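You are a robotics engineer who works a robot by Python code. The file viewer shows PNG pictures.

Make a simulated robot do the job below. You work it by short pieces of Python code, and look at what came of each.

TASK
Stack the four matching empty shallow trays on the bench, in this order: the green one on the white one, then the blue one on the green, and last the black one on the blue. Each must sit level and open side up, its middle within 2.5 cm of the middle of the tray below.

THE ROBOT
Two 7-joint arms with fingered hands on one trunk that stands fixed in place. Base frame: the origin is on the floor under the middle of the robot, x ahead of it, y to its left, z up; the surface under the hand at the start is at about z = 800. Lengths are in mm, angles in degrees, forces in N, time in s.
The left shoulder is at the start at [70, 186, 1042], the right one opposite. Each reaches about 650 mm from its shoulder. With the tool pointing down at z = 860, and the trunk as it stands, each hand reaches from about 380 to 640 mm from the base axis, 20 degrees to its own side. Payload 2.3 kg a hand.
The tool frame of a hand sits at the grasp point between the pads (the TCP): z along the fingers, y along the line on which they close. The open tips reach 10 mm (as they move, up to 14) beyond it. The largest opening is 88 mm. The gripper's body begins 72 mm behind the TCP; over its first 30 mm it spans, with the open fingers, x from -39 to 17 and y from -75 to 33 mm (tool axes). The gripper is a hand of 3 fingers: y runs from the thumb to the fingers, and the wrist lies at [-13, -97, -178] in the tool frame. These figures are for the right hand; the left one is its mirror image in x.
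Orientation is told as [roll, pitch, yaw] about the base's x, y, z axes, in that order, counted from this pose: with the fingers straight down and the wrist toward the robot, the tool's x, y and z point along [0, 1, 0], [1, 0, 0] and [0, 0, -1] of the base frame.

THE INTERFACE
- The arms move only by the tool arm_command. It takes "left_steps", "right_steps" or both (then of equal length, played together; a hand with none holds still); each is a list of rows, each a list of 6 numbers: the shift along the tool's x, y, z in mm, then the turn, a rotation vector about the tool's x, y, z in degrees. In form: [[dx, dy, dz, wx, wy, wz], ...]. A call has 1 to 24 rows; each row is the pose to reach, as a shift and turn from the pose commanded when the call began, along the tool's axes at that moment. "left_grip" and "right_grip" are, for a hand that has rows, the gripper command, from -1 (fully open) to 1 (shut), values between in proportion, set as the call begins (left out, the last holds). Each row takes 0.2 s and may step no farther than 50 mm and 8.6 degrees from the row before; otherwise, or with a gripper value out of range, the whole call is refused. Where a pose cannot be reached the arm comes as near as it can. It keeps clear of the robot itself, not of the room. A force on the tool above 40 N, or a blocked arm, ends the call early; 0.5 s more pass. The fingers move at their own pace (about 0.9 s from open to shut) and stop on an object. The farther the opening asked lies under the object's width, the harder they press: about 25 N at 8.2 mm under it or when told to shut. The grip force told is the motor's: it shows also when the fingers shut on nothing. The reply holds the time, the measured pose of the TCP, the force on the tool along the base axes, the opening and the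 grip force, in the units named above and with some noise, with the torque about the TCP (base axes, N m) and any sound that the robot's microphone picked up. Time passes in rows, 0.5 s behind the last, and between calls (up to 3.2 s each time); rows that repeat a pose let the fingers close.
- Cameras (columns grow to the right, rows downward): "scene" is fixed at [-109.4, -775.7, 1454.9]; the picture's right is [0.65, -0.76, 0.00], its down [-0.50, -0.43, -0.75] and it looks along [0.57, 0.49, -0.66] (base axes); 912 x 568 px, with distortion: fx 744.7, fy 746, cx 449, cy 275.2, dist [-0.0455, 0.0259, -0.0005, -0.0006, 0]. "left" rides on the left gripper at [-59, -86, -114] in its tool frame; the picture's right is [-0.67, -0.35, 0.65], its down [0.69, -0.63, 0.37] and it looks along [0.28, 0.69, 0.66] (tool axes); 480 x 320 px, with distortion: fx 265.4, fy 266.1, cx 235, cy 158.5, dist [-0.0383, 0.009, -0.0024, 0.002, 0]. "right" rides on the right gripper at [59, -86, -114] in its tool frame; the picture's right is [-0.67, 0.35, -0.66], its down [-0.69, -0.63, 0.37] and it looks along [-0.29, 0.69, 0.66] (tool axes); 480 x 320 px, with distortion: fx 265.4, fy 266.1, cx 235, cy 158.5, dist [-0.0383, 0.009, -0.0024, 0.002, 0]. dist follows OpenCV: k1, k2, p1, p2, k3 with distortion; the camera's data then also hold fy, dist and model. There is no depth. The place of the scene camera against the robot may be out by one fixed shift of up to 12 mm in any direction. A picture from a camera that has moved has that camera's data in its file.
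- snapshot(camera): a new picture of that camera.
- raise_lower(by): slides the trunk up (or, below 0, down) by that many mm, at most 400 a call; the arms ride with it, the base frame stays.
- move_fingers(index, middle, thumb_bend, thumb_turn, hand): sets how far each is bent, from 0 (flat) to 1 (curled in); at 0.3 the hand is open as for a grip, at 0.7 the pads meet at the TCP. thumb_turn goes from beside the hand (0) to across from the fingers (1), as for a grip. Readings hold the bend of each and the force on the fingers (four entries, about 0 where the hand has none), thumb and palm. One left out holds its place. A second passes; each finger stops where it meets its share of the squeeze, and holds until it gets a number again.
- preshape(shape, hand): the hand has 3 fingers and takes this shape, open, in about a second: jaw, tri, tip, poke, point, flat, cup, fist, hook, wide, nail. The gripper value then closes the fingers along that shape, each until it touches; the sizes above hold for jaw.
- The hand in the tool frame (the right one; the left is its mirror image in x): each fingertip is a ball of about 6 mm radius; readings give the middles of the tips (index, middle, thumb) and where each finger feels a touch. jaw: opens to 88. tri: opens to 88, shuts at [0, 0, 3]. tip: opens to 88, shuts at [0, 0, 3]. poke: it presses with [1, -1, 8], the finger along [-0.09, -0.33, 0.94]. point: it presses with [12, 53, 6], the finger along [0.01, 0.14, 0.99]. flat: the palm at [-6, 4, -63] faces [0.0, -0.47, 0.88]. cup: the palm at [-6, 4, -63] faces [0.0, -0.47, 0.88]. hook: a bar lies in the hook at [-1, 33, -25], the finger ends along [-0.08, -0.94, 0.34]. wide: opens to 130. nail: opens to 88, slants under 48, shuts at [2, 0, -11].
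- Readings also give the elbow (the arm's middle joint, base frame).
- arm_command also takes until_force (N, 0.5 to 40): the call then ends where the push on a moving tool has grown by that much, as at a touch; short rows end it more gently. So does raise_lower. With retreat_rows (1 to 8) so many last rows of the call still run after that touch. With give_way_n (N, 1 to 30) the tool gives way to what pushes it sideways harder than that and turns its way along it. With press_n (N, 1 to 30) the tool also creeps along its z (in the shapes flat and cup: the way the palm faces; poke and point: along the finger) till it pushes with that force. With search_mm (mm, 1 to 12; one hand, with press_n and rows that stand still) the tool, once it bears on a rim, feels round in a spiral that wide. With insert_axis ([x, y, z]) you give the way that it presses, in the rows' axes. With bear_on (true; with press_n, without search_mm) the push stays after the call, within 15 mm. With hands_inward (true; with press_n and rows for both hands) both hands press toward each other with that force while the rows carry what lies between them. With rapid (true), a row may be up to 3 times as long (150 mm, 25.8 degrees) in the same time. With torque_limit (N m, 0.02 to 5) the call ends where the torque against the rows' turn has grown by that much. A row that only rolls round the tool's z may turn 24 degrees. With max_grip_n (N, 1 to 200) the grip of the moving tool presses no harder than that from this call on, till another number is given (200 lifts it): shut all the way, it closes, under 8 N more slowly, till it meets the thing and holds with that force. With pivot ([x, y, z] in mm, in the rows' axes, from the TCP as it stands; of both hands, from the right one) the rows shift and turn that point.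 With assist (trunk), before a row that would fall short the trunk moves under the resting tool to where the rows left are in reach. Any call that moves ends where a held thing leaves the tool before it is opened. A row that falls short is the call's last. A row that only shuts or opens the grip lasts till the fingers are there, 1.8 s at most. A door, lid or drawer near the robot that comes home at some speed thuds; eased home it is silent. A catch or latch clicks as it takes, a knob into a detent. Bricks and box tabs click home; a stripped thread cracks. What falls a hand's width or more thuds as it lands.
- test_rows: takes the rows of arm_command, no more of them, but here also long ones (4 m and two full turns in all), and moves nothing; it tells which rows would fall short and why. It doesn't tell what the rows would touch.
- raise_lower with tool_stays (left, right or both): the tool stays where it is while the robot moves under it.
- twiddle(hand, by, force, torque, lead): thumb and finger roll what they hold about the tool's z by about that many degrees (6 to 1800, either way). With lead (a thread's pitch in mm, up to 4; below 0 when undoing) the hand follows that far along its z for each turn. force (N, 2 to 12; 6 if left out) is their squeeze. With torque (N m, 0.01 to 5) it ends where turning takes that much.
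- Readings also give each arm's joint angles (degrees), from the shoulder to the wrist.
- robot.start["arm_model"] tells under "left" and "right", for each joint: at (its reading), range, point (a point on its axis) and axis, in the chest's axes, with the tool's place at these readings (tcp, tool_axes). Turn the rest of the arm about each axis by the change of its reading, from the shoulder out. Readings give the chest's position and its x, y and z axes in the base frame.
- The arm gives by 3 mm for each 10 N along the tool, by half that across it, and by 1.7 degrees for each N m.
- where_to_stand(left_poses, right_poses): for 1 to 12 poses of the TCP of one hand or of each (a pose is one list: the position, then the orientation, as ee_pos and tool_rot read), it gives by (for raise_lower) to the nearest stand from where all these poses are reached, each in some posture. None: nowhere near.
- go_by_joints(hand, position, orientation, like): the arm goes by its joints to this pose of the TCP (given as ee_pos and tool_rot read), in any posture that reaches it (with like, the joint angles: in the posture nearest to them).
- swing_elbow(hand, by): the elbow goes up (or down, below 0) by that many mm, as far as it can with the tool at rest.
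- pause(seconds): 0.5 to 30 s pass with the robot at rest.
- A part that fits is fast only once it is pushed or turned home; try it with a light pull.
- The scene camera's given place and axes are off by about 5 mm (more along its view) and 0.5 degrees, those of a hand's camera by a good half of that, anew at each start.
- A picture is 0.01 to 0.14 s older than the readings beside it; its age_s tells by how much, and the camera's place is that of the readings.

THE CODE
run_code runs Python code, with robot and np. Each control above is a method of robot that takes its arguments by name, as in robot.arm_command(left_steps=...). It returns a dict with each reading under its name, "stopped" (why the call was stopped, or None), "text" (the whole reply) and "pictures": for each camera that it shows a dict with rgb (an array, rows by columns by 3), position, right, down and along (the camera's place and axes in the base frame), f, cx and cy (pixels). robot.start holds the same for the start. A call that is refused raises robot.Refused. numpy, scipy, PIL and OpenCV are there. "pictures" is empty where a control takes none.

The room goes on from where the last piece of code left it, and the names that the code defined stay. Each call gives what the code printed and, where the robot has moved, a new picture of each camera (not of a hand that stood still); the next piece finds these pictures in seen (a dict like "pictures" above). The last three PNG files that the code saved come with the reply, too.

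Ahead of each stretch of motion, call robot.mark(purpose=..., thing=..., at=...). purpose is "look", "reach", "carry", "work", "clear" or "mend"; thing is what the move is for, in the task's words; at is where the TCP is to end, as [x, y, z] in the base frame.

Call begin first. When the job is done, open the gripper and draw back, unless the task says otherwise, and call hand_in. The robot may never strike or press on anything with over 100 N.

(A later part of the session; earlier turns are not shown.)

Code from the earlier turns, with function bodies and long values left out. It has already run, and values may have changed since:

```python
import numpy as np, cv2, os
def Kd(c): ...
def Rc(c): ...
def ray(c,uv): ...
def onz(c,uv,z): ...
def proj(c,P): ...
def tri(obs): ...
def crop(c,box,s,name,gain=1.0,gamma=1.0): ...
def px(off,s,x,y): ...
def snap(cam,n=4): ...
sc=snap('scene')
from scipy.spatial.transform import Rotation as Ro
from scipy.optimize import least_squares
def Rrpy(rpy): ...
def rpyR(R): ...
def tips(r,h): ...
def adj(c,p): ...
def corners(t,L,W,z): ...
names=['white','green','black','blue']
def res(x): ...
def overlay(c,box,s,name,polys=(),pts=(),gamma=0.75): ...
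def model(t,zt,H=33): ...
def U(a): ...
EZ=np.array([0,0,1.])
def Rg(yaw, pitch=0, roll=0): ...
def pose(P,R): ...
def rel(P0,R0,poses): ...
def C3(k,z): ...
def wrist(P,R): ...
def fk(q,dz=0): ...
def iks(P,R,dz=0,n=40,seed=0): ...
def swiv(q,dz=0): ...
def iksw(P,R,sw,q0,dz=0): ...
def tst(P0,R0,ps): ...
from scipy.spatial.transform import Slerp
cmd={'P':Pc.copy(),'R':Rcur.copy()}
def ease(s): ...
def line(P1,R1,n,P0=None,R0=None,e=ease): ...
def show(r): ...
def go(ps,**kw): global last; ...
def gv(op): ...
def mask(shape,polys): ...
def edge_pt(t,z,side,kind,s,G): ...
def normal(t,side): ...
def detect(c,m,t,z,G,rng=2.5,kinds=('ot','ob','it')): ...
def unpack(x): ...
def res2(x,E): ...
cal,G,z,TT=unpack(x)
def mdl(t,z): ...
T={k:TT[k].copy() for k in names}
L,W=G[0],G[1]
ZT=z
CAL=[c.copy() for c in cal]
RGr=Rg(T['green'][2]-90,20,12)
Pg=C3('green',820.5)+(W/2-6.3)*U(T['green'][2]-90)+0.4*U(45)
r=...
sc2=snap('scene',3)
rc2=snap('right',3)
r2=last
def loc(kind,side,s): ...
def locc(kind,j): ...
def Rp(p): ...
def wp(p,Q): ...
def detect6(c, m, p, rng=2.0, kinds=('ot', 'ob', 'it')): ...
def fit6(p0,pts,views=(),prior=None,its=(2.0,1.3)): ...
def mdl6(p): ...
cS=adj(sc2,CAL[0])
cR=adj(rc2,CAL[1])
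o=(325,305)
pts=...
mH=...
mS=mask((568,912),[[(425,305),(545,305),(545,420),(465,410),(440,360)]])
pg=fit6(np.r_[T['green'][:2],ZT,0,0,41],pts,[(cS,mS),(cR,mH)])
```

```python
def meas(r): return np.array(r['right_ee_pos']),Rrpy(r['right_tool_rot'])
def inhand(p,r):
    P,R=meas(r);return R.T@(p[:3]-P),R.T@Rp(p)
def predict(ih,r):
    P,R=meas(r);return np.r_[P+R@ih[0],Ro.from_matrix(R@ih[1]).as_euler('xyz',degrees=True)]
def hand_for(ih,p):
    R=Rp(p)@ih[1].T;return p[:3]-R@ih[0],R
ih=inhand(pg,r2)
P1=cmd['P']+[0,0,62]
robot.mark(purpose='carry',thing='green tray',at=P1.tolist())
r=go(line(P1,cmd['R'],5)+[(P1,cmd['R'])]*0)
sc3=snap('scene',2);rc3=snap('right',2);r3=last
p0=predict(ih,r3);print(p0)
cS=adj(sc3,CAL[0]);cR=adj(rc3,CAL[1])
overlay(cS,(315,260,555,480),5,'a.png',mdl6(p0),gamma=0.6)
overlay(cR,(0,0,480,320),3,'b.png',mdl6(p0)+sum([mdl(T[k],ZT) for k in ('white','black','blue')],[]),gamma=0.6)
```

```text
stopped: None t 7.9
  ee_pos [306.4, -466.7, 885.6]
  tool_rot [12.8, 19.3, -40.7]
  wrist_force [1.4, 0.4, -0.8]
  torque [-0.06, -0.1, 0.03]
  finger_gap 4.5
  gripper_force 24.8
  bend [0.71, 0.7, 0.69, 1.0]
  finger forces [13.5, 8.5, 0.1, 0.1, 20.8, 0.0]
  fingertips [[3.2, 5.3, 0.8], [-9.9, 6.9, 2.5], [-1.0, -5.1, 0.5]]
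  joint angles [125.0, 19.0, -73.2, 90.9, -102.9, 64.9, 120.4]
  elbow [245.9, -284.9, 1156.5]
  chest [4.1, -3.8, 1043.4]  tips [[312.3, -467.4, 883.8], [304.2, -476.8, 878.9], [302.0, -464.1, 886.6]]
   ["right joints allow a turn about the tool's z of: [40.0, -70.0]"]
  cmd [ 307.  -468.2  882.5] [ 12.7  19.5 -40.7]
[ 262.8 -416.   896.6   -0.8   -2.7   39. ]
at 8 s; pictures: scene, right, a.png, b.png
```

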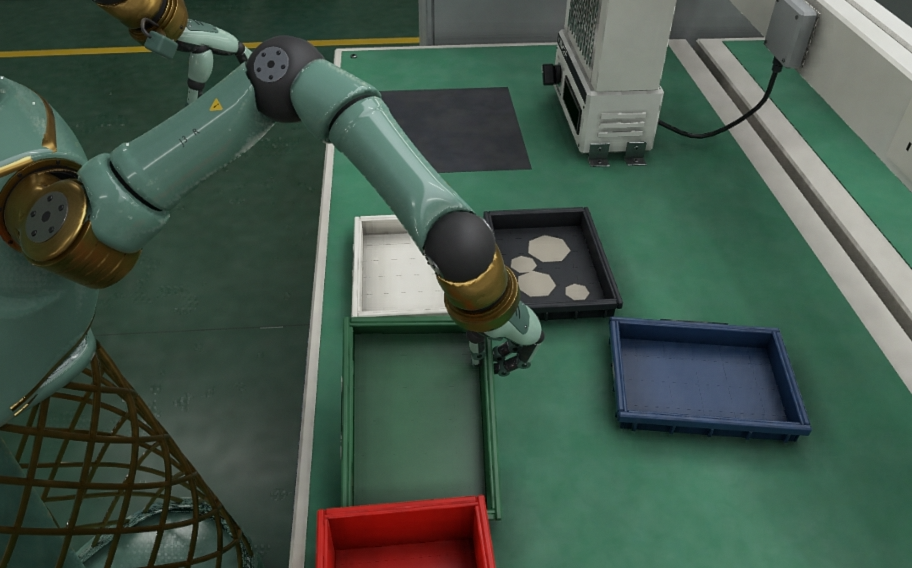

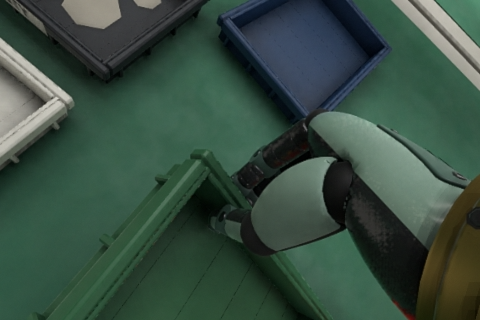

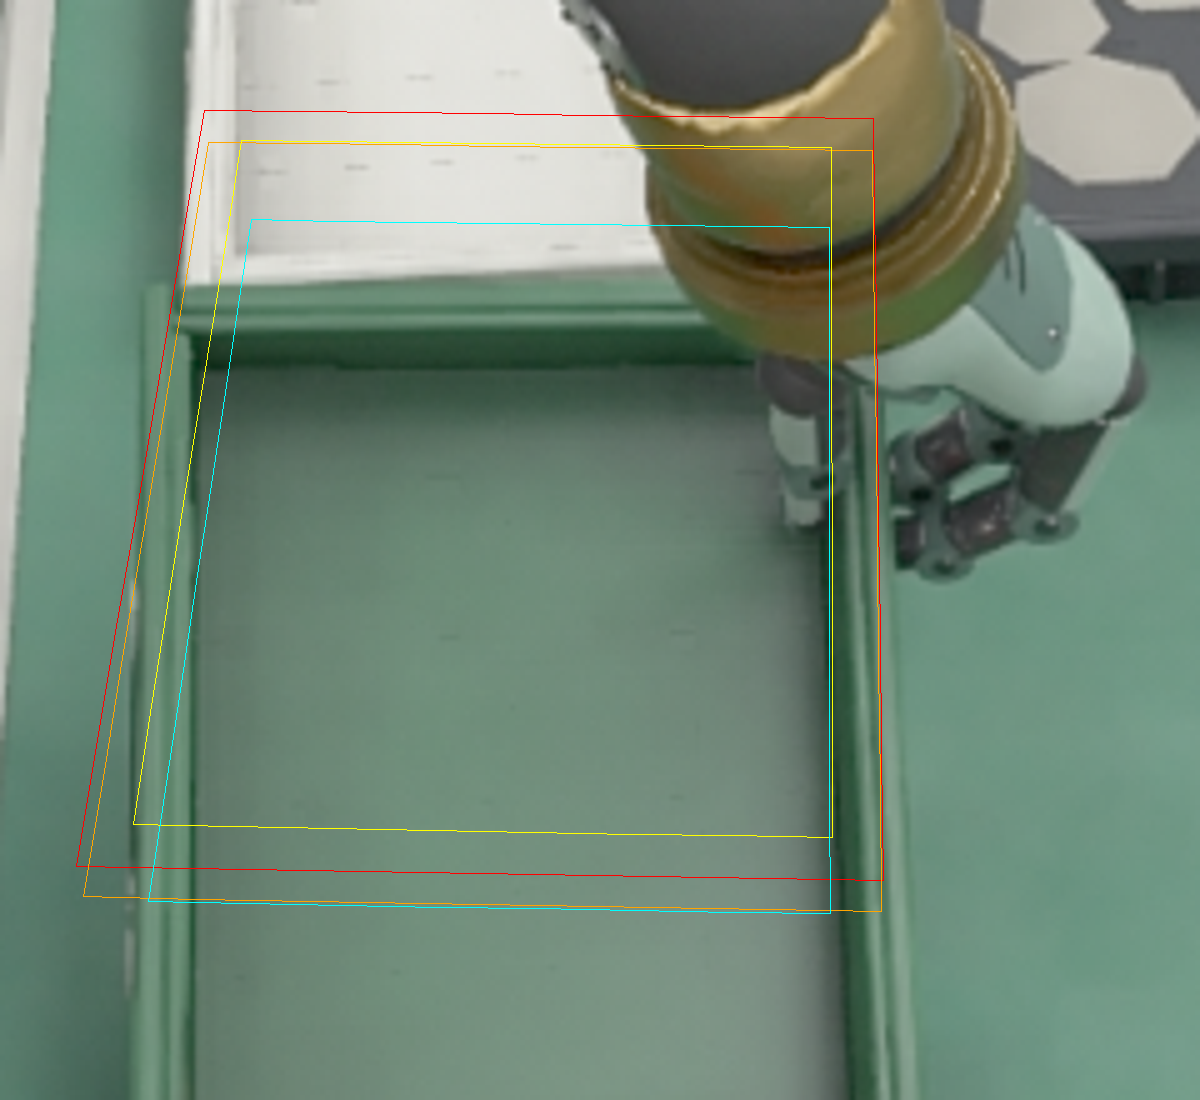

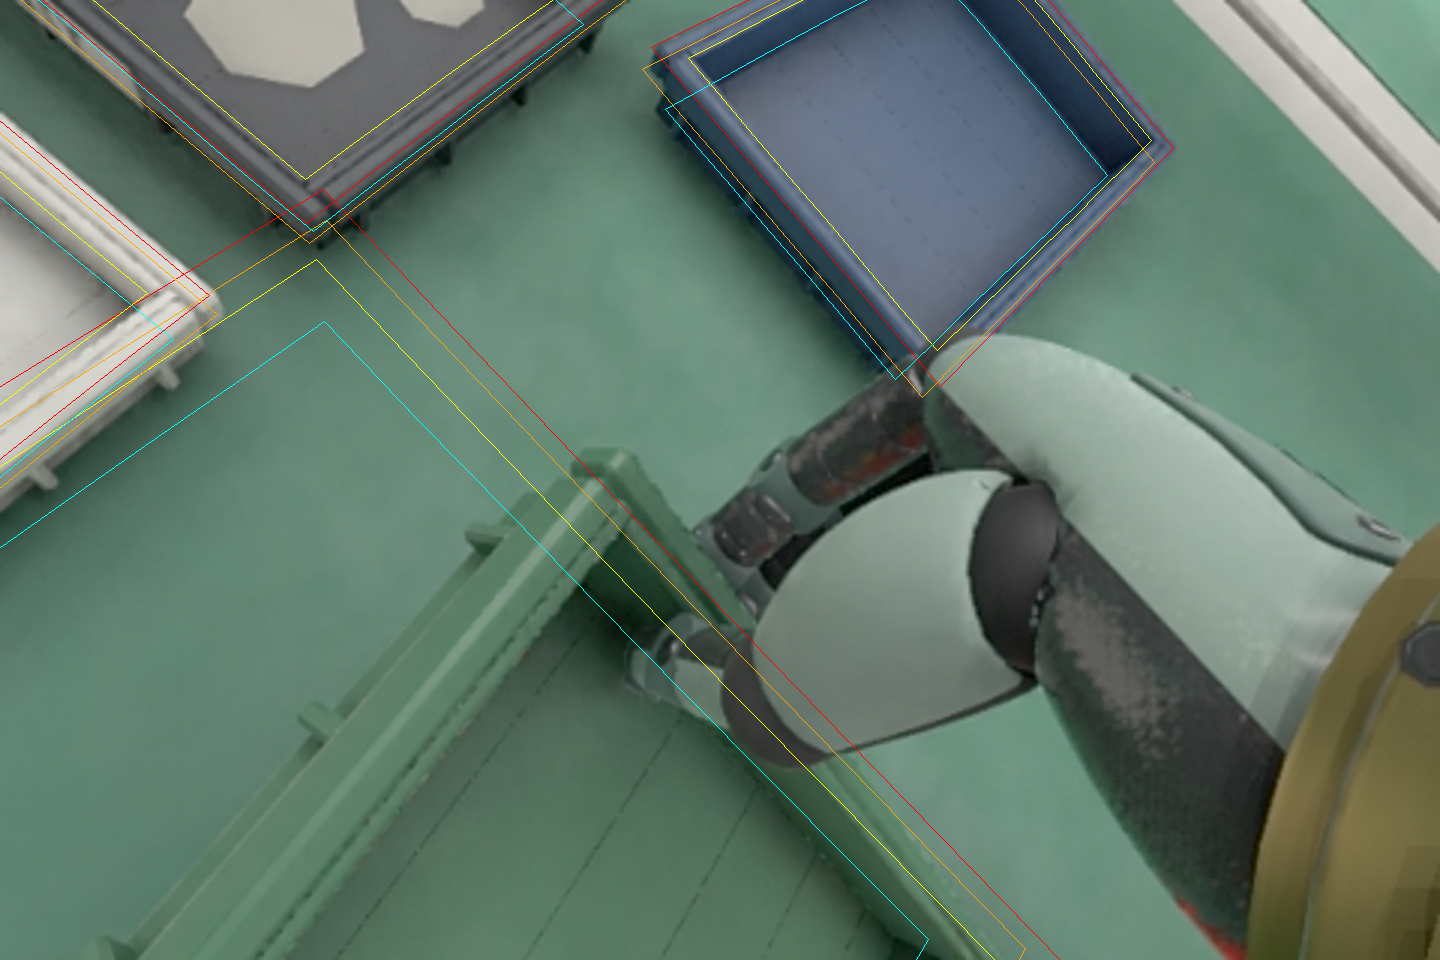

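```python
print('\n'.join(l for l in r3['text'].split('\n') if l.startswith('right')))
crop(sc3,(300,290,560,568),5,'a.png',gamma=0.6)
crop(rc3,(0,100,400,320),4,'b.png',gamma=0.55)
crop(sc,(300,440,560,568),5,'c.png',gamma=0.6)
```

```text
right_ee_pos: [306.4, -466.7, 885.6]
right_tool_rot: [12.8, 19.3, -40.7]
right_wrist_force: [1.4, 0.4, -0.8]
right_torque: [-0.06, -0.1, 0.03]
right_finger_gap: 4.5
right_gripper_force: 24.8
right_shape: jaw
right_bend: [0.71, 0.7, 0.69, 1.0]
right_finger forces: [13.5, 8.5, 0.1, 0.1, 20.8, 0.0]
right_fingertips: [[3.2, 5.3, 0.8], [-9.9, 6.9, 2.5], [-1.0, -5.1, 0.5]]
right_touch: [[2.4, 3.2, 2.2], [-11.3, 3.5, 4.1], [-1.1, -1.8, -0.5]]
right_joint angles: [125.0, 19.0, -73.2, 90.9, -102.9, 64.9, 120.4]
right_elbow: [245.9, -284.9, 1156.5]
right joints allow a turn about the tool's z of: [40.0, -70.0]
at 8 s; pictures: a.png, b.png, c.png
```

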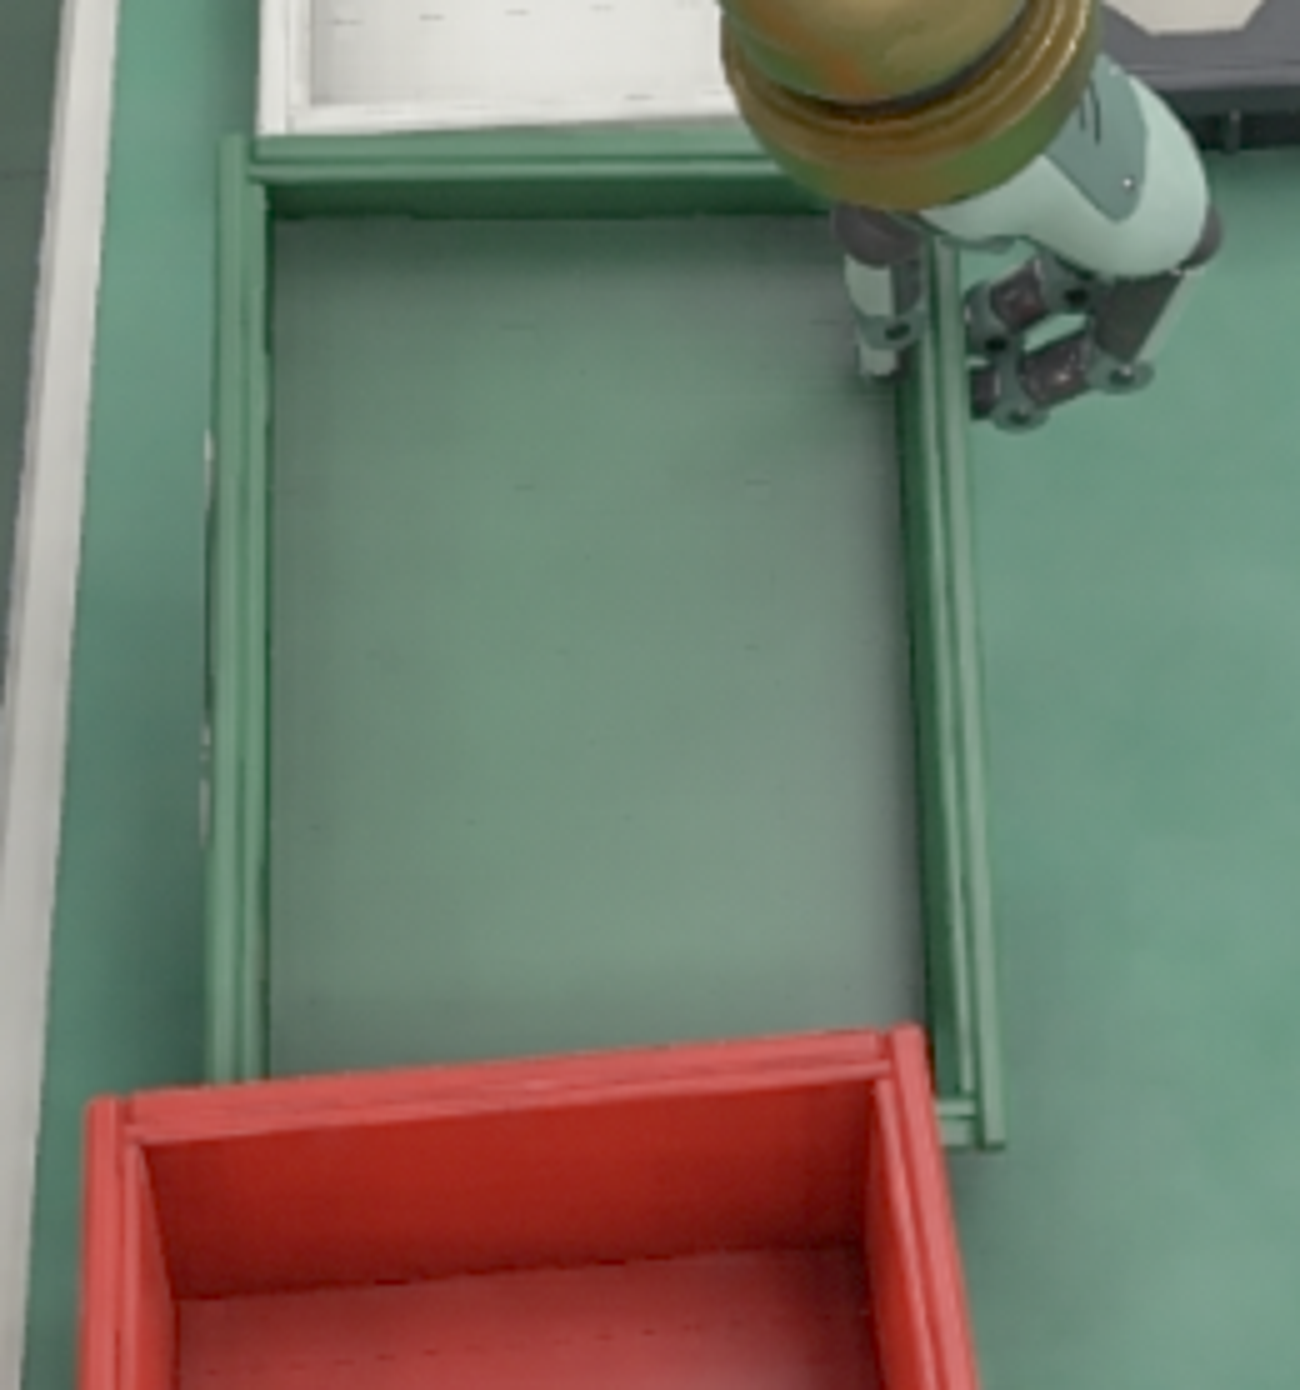

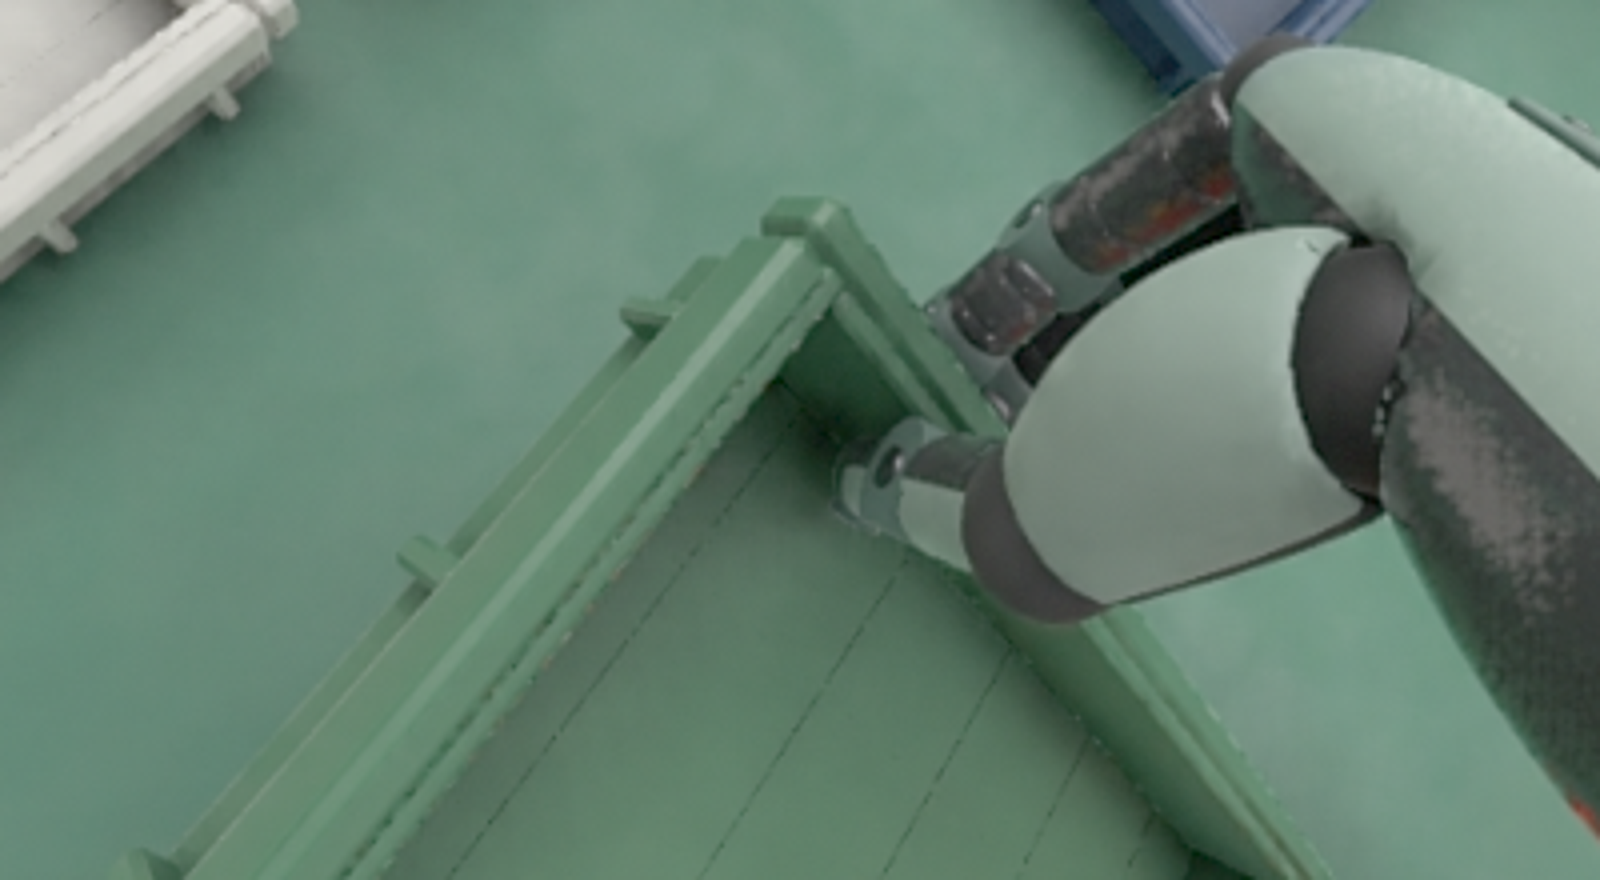

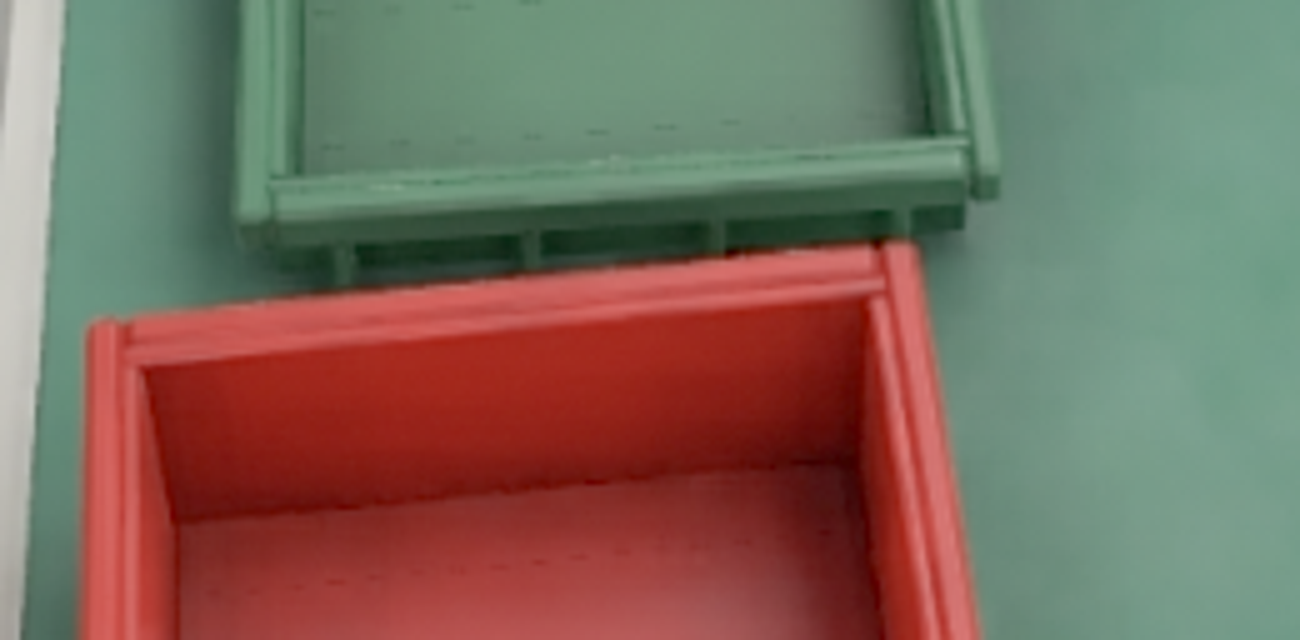

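```python
o=(300,290)
pts=[(cS,locc('ot',0),px(o,5,222,137)),(cS,locc('ot',2),px(o,5,1006,1146)),(cS,locc('it',0),px(o,5,266,185)),(cS,locc('it',2),px(o,5,958,1100)),(cS,locc('fl',0),px(o,5,272,218)),
(cR,locc('ot',1),px((0,100),4,838,200)),(cR,locc('it',1),px((0,100),4,832,305)),(cR,locc('fl',2),px((0,100),4,1187,850))]
mS=mask((568,912),[[(430,270),(545,270),(545,380),(465,370),(440,320)],[(310,500),(490,490),(500,568),(310,568)]])
pg=fit6(np.r_[230,-450,860,0,-25,42],pts,[(cS,mS),(cR,mH)])
print(wp(pg,[locc('ot',j) for j in range(4)]))
print('bottom',wp(pg,corners([0,0,0],L-11,W-11,-29.5)))
print('tips in tray frame now',(tips(r3,'right')-pg[:3])@Rp(pg))
pg2=np.array([264.8,-416.,833.6,-0.7,-2.5,38.9]);print('before',(tips(r2,'right')-pg2[:3])@Rp(pg2))
overlay(cS,(300,290,560,568),4,'a.png',mdl6(pg),gamma=0.6)
overlay(cR,(0,0,480,320),3,'b.png',mdl6(pg),gamma=0.6)
for zz in (850,860,870): print(zz,onz(cS,[px(o,5,88,1100),px(o,5,918,1027)],zz),onz(cS,[px((300,440),5,88,322),px((300,440),5,914,242)],zz))
```

```text
pts fit [ 218.5 -459.8  873.8    3.   -29.2   42.9]
edge fit [ 217.7 -461.2  876.1    4.   -29.2   43.6] [80, 17] rms 0.55
[[ 227.6 -350.   928.8]
 [ 332.8 -453.4  919.9]
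 [ 207.8 -572.3  823.5]
 [ 102.6 -468.9  832.4]]
bottom [[ 237.  -345.8  900.1]
 [ 334.4 -441.5  891.9]
 [ 216.4 -553.7  800.8]
 [ 119.  -458.1  809. ]]
tips in tray frame now [[ 59.8 -71.3 -19.8]
 [ 46.7 -72.4 -17.9]
 [ 56.7 -61.4 -15.5]]
before [[  7.2 -73.1 -16. ]
 [ -6.2 -73.5 -17.9]
 [  3.  -61.6 -11.1]]
850 [[  92.5 -448.9  850. ]
 [ 202.  -552.6  850. ]] [[  96.3 -444.7  850. ]
 [ 207.3 -547.4  850. ]]
860 [[  89.2 -454.3  860. ]
 [ 196.9 -556.3  860. ]] [[  93.  -450.1  860. ]
 [ 202.  -551.2  860. ]]
870 [[  85.9 -459.8  870. ]
 [ 191.7 -560.   870. ]] [[  89.6 -455.6  870. ]
 [ 196.8 -555.   870. ]]
at 8 s; pictures: a.png, b.png
```

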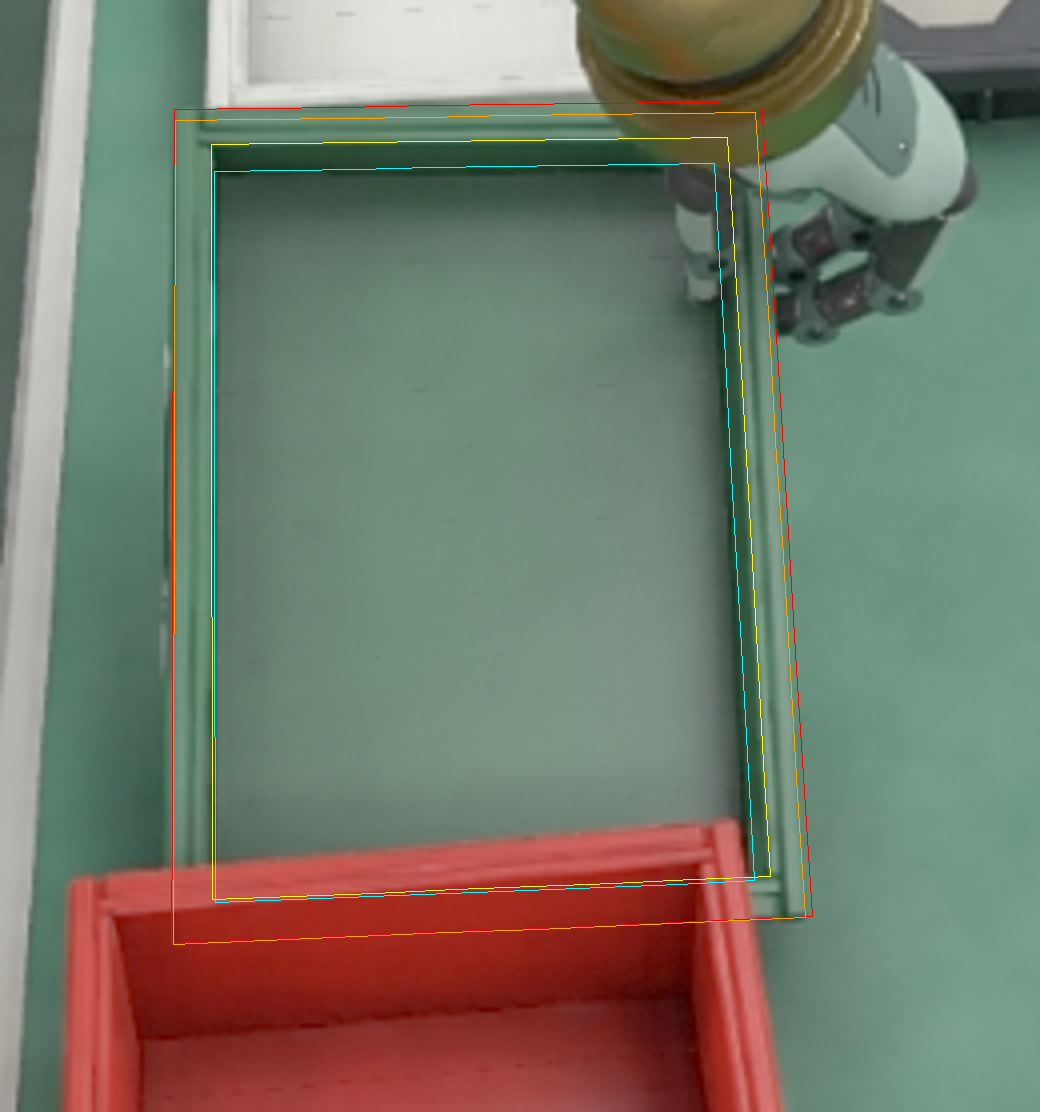

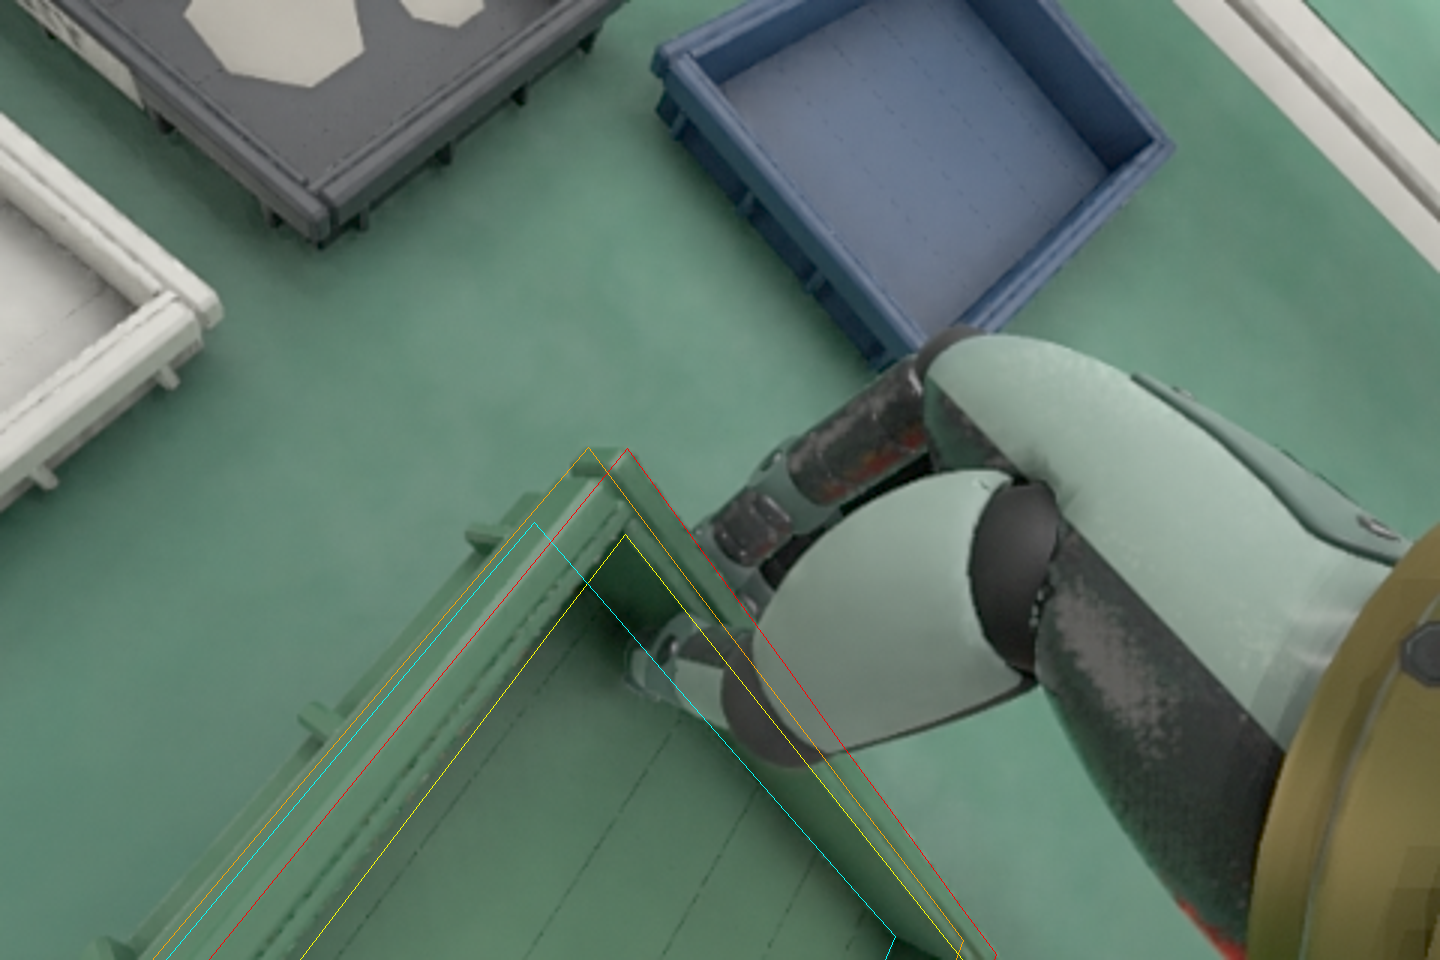

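```python
Pm,Rm=meas(r3)
tcp_l=(Pm-pg[:3])@Rp(pg);print('TCP in tray frame',tcp_l)
piv_l=np.array([-(L-11)/2,-(W-11)/2,-29.5]);piv=wp(pg,piv_l)
R1=Rg(-45,20,1)
ps=[];n=8
sl=Slerp([0,1],Ro.from_matrix([cmd['R'],R1]))
for s in np.arange(1,n+1)/n:
    e=ease(s)
    ang=pg[3:6]*(1-e)+np.array([0,0,44.])*e
    Rt=Ro.from_euler('xyz',ang,degrees=True).as_matrix()
    pv=piv+16*e*U(44)+np.array([0,0,800.5-piv[2]])*e
    P=pv+Rt@(tcp_l-piv_l)+(cmd['P']-Pm)*(1-e)
    ps.append((P,sl(min(e,1)).as_matrix()))
print(np.array([p for p,_ in ps]));print(tst(cmd['P'],cmd['R'],ps))
robot.mark(purpose='mend',thing='green tray',at=ps[-1][0].tolist())
r=go(ps);r4=r
sc4=snap('scene',2);rc4=snap('right',2)
cS=adj(sc4,CAL[0]);cR=adj(rc4,CAL[1])
p0=np.r_[pv-Rt@piv_l,0,0,44];print(p0)
overlay(cS,(300,290,560,568),4,'a.png',mdl6(p0),gamma=0.6)
overlay(cR,(0,0,480,320),3,'b.png',mdl6(p0),gamma=0.6)
```

```text
TCP in tray frame [ 57.4 -66.5 -16.7]
[[ 309.4 -465.6  878.8]
 [ 313.7 -461.   871.7]
 [ 319.  -455.2  861.6]
 [ 324.3 -449.2  849.5]
 [ 328.8 -444.1  837.1]
 [ 332.1 -440.2  826. ]
 [ 334.1 -437.7  817.7]
 [ 335.  -436.6  813.3]]
every row is in reach
stopped: None t 10.0
  ee_pos [333.1, -436.3, 814.5]
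  tool_rot [0.8, 19.9, -44.7]
  wrist_force [-0.5, -1.2, 6.5]
  torque [-0.12, 0.0, 0.03]
  finger_gap 4.5
  gripper_force 24.9
  bend [0.71, 0.71, 0.69, 1.0]
  finger forces [11.3, 10.6, 0.0, 0.1, 21.2, 0.0]
  fingertips [[1.7, 5.8, 0.8], [-9.9, 4.5, 0.8], [0.7, -5.9, 1.7]]
  joint angles [111.6, 7.5, -62.5, 95.9, -93.9, 49.5, 122.6]
  elbow [281.1, -235.1, 1115.9]
  chest [3.2, -1.7, 1042.9]  tips [[338.0, -438.7, 811.8], [328.9, -446.1, 812.1], [329.3, -431.5, 814.9]]
   ["right joints allow a turn about the tool's z of: [30.0, -80.0]"]
  cmd [ 335.  -436.6  813.3] [  1.1  20.  -44.6]
[ 247.5 -428.6  830.     0.     0.    44. ]
at 10 s; pictures: scene, right, a.png, b.png
```

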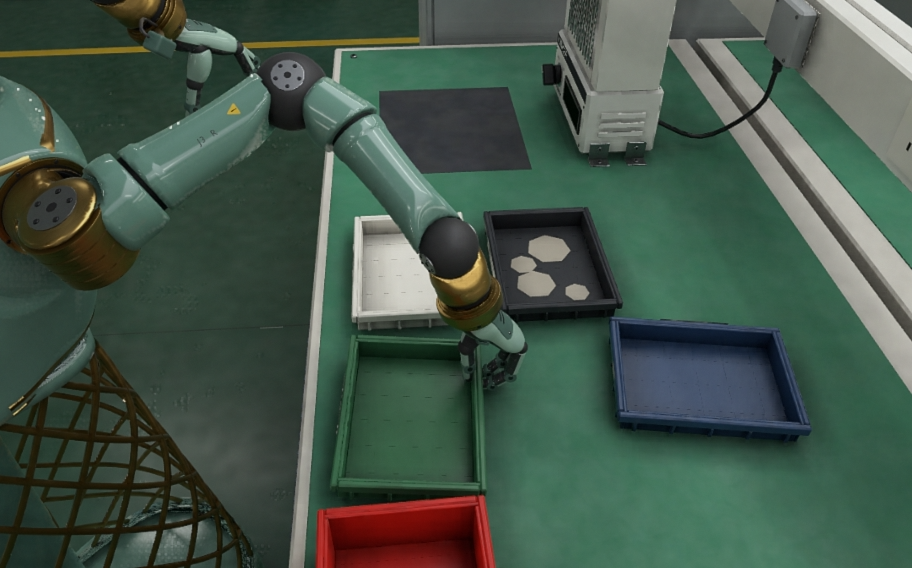

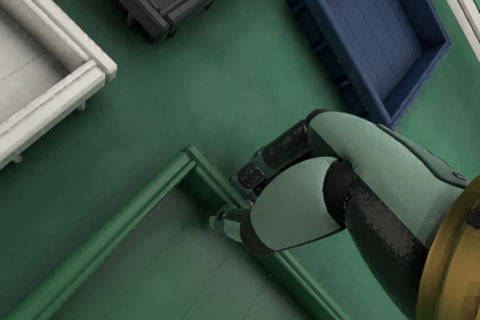

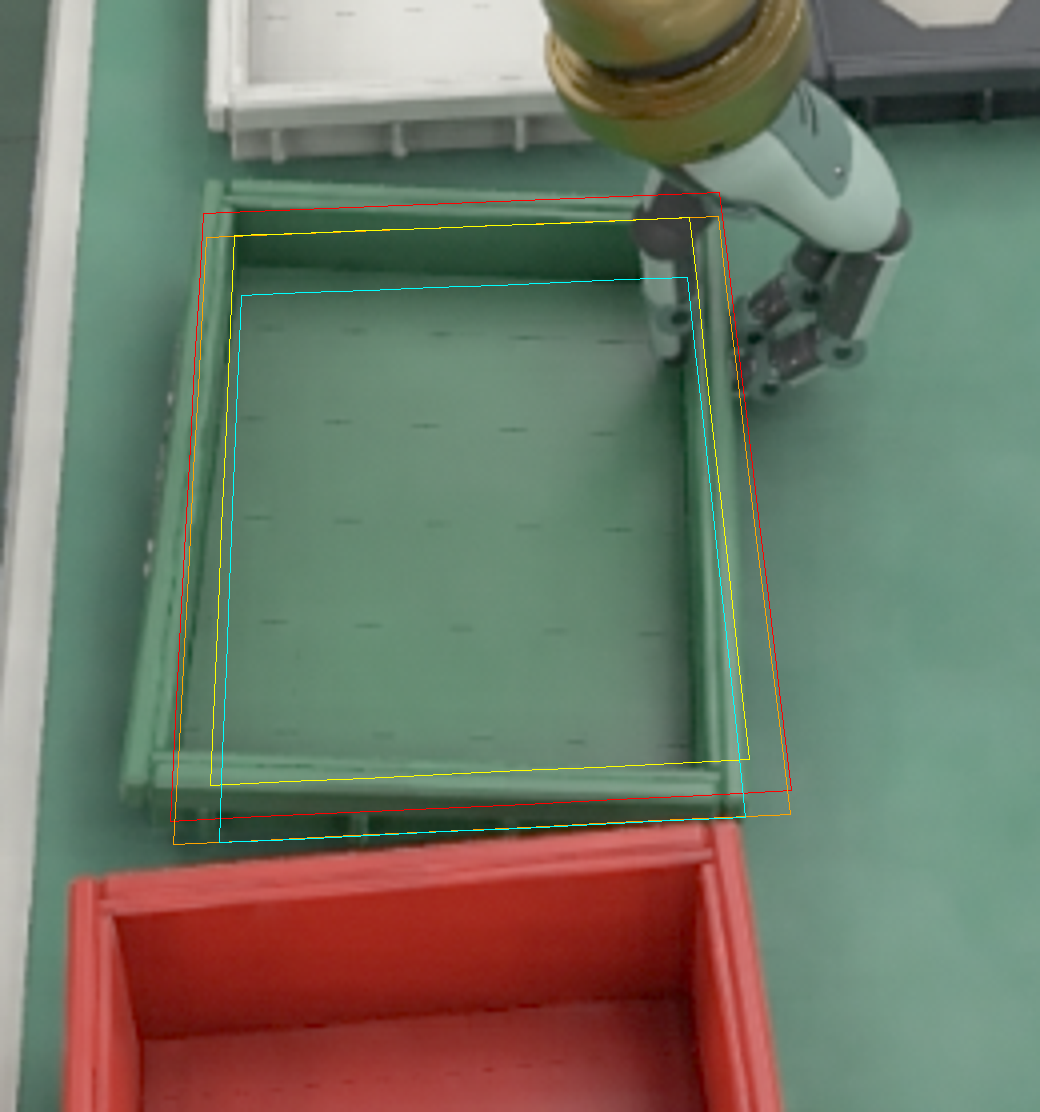

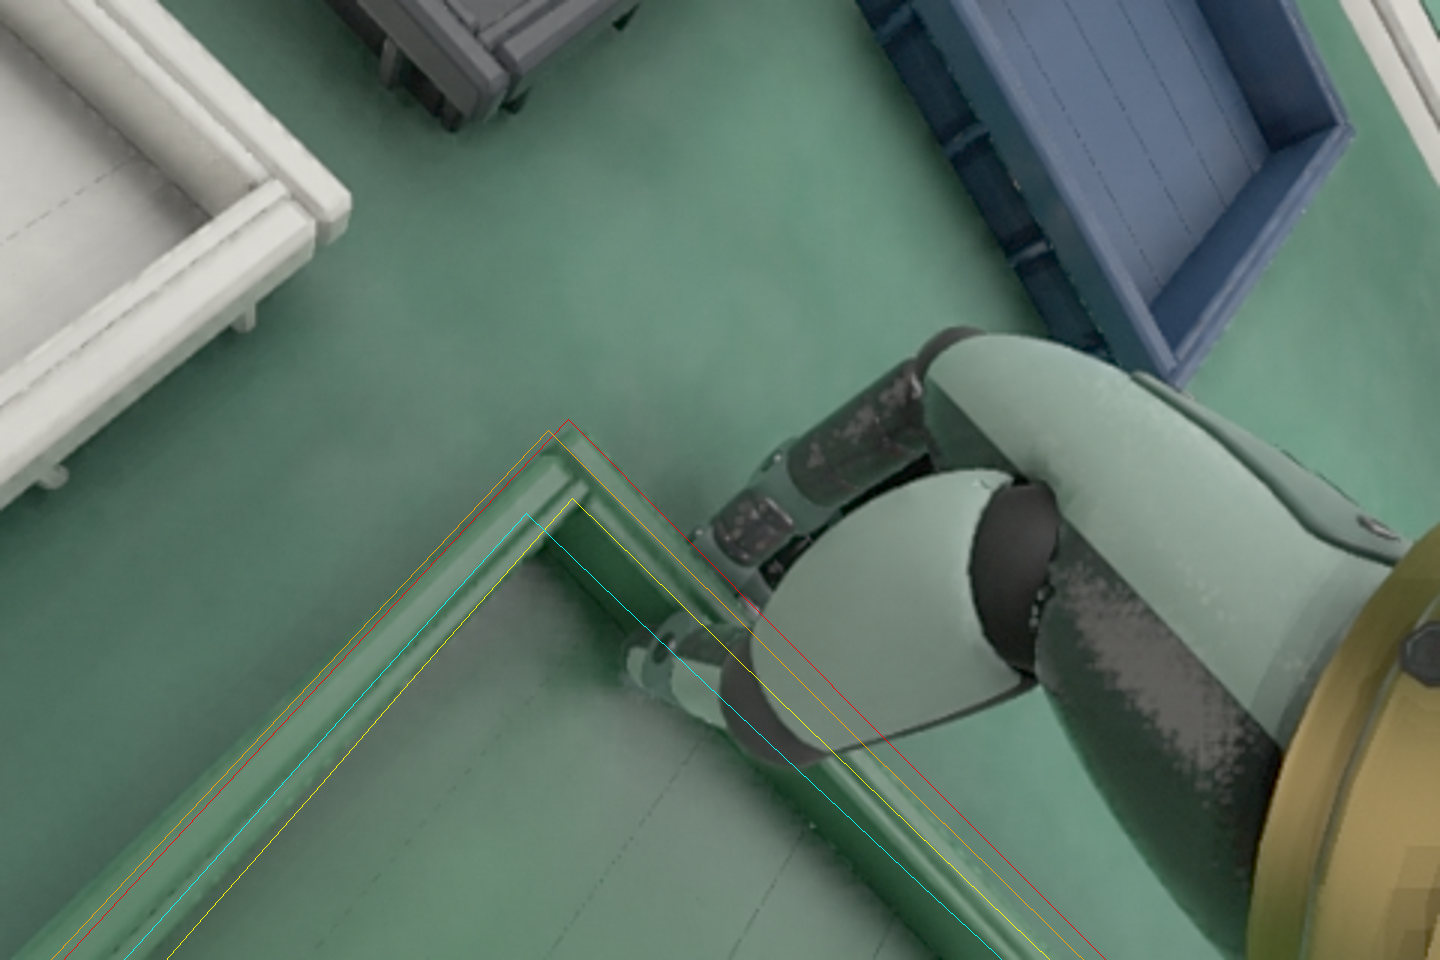

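```python
o=(300,290)
pts=[(cS,locc('ot',0),px(o,4,206,181)),(cS,locc('ot',3),px(o,4,121,775)),(cS,locc('ot',2),px(o,4,744,795)),(cS,locc('fl',0),px(o,4,238,266)),
(cR,locc('ot',1),px((0,0),3,574,428)),(cR,locc('it',1),px((0,0),3,578,508))]
mS=mask((568,912),[[(430,270),(530,270),(530,395),(460,385),(455,330)],[(310,505),(490,491),(500,568),(310,568)]])
pg=fit6(np.r_[245,-422,830,0,0,39],pts,[(cS,mS),(cR,mH)])
print('tips in tray frame',(tips(r4,'right')-pg[:3])@Rp(pg))
print(r4['right_touch'])
overlay(cS,(300,290,560,568),4,'a.png',mdl6(pg),gamma=0.6)
overlay(cR,(0,0,480,320),3,'b.png',mdl6(pg)+sum([mdl(T[k],ZT) for k in ('white','black','blue')],[]),gamma=0.6)
for yaw in (-45,-42,-39):
  for pb in (15,20):
    R=Rg(-51,pb,0);a=np.r_[pg[:2],819]+67.5*U(-51);R2=Rg(yaw,pb,0);b=C3('white',849)+67.5*U(-45)
    print(yaw,pb,tst(cmd['P'],cmd['R'],[(a,R),(a+50*EZ,R),(b+25*EZ,R2),(b,R2),(b+50*EZ,R2)])[:150])
```

```text
pts fit [ 245.6 -423.   834.     2.9    0.9   40.6]
edge fit [ 245.6 -423.5  832.8    3.2   -0.1   40.6] [125, 13] rms 0.58
tips in tray frame [[ 60.2 -72.7 -17.1]
 [ 48.5 -72.4 -16.8]
 [ 58.3 -61.4 -14.6]]
[[2.7, 3.7, 2.1], [-8.6, 2.3, 5.7], [-1.0, -2.6, 0.0]]
-45 15 every row is in reach
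-45 20 every row is in reach
-42 15 every row is in reach
-42 20 every row is in reach
-39 15 every row is in reach
-39 20 every row is in reach
at 10 s; pictures: scene, a.png, b.png
```

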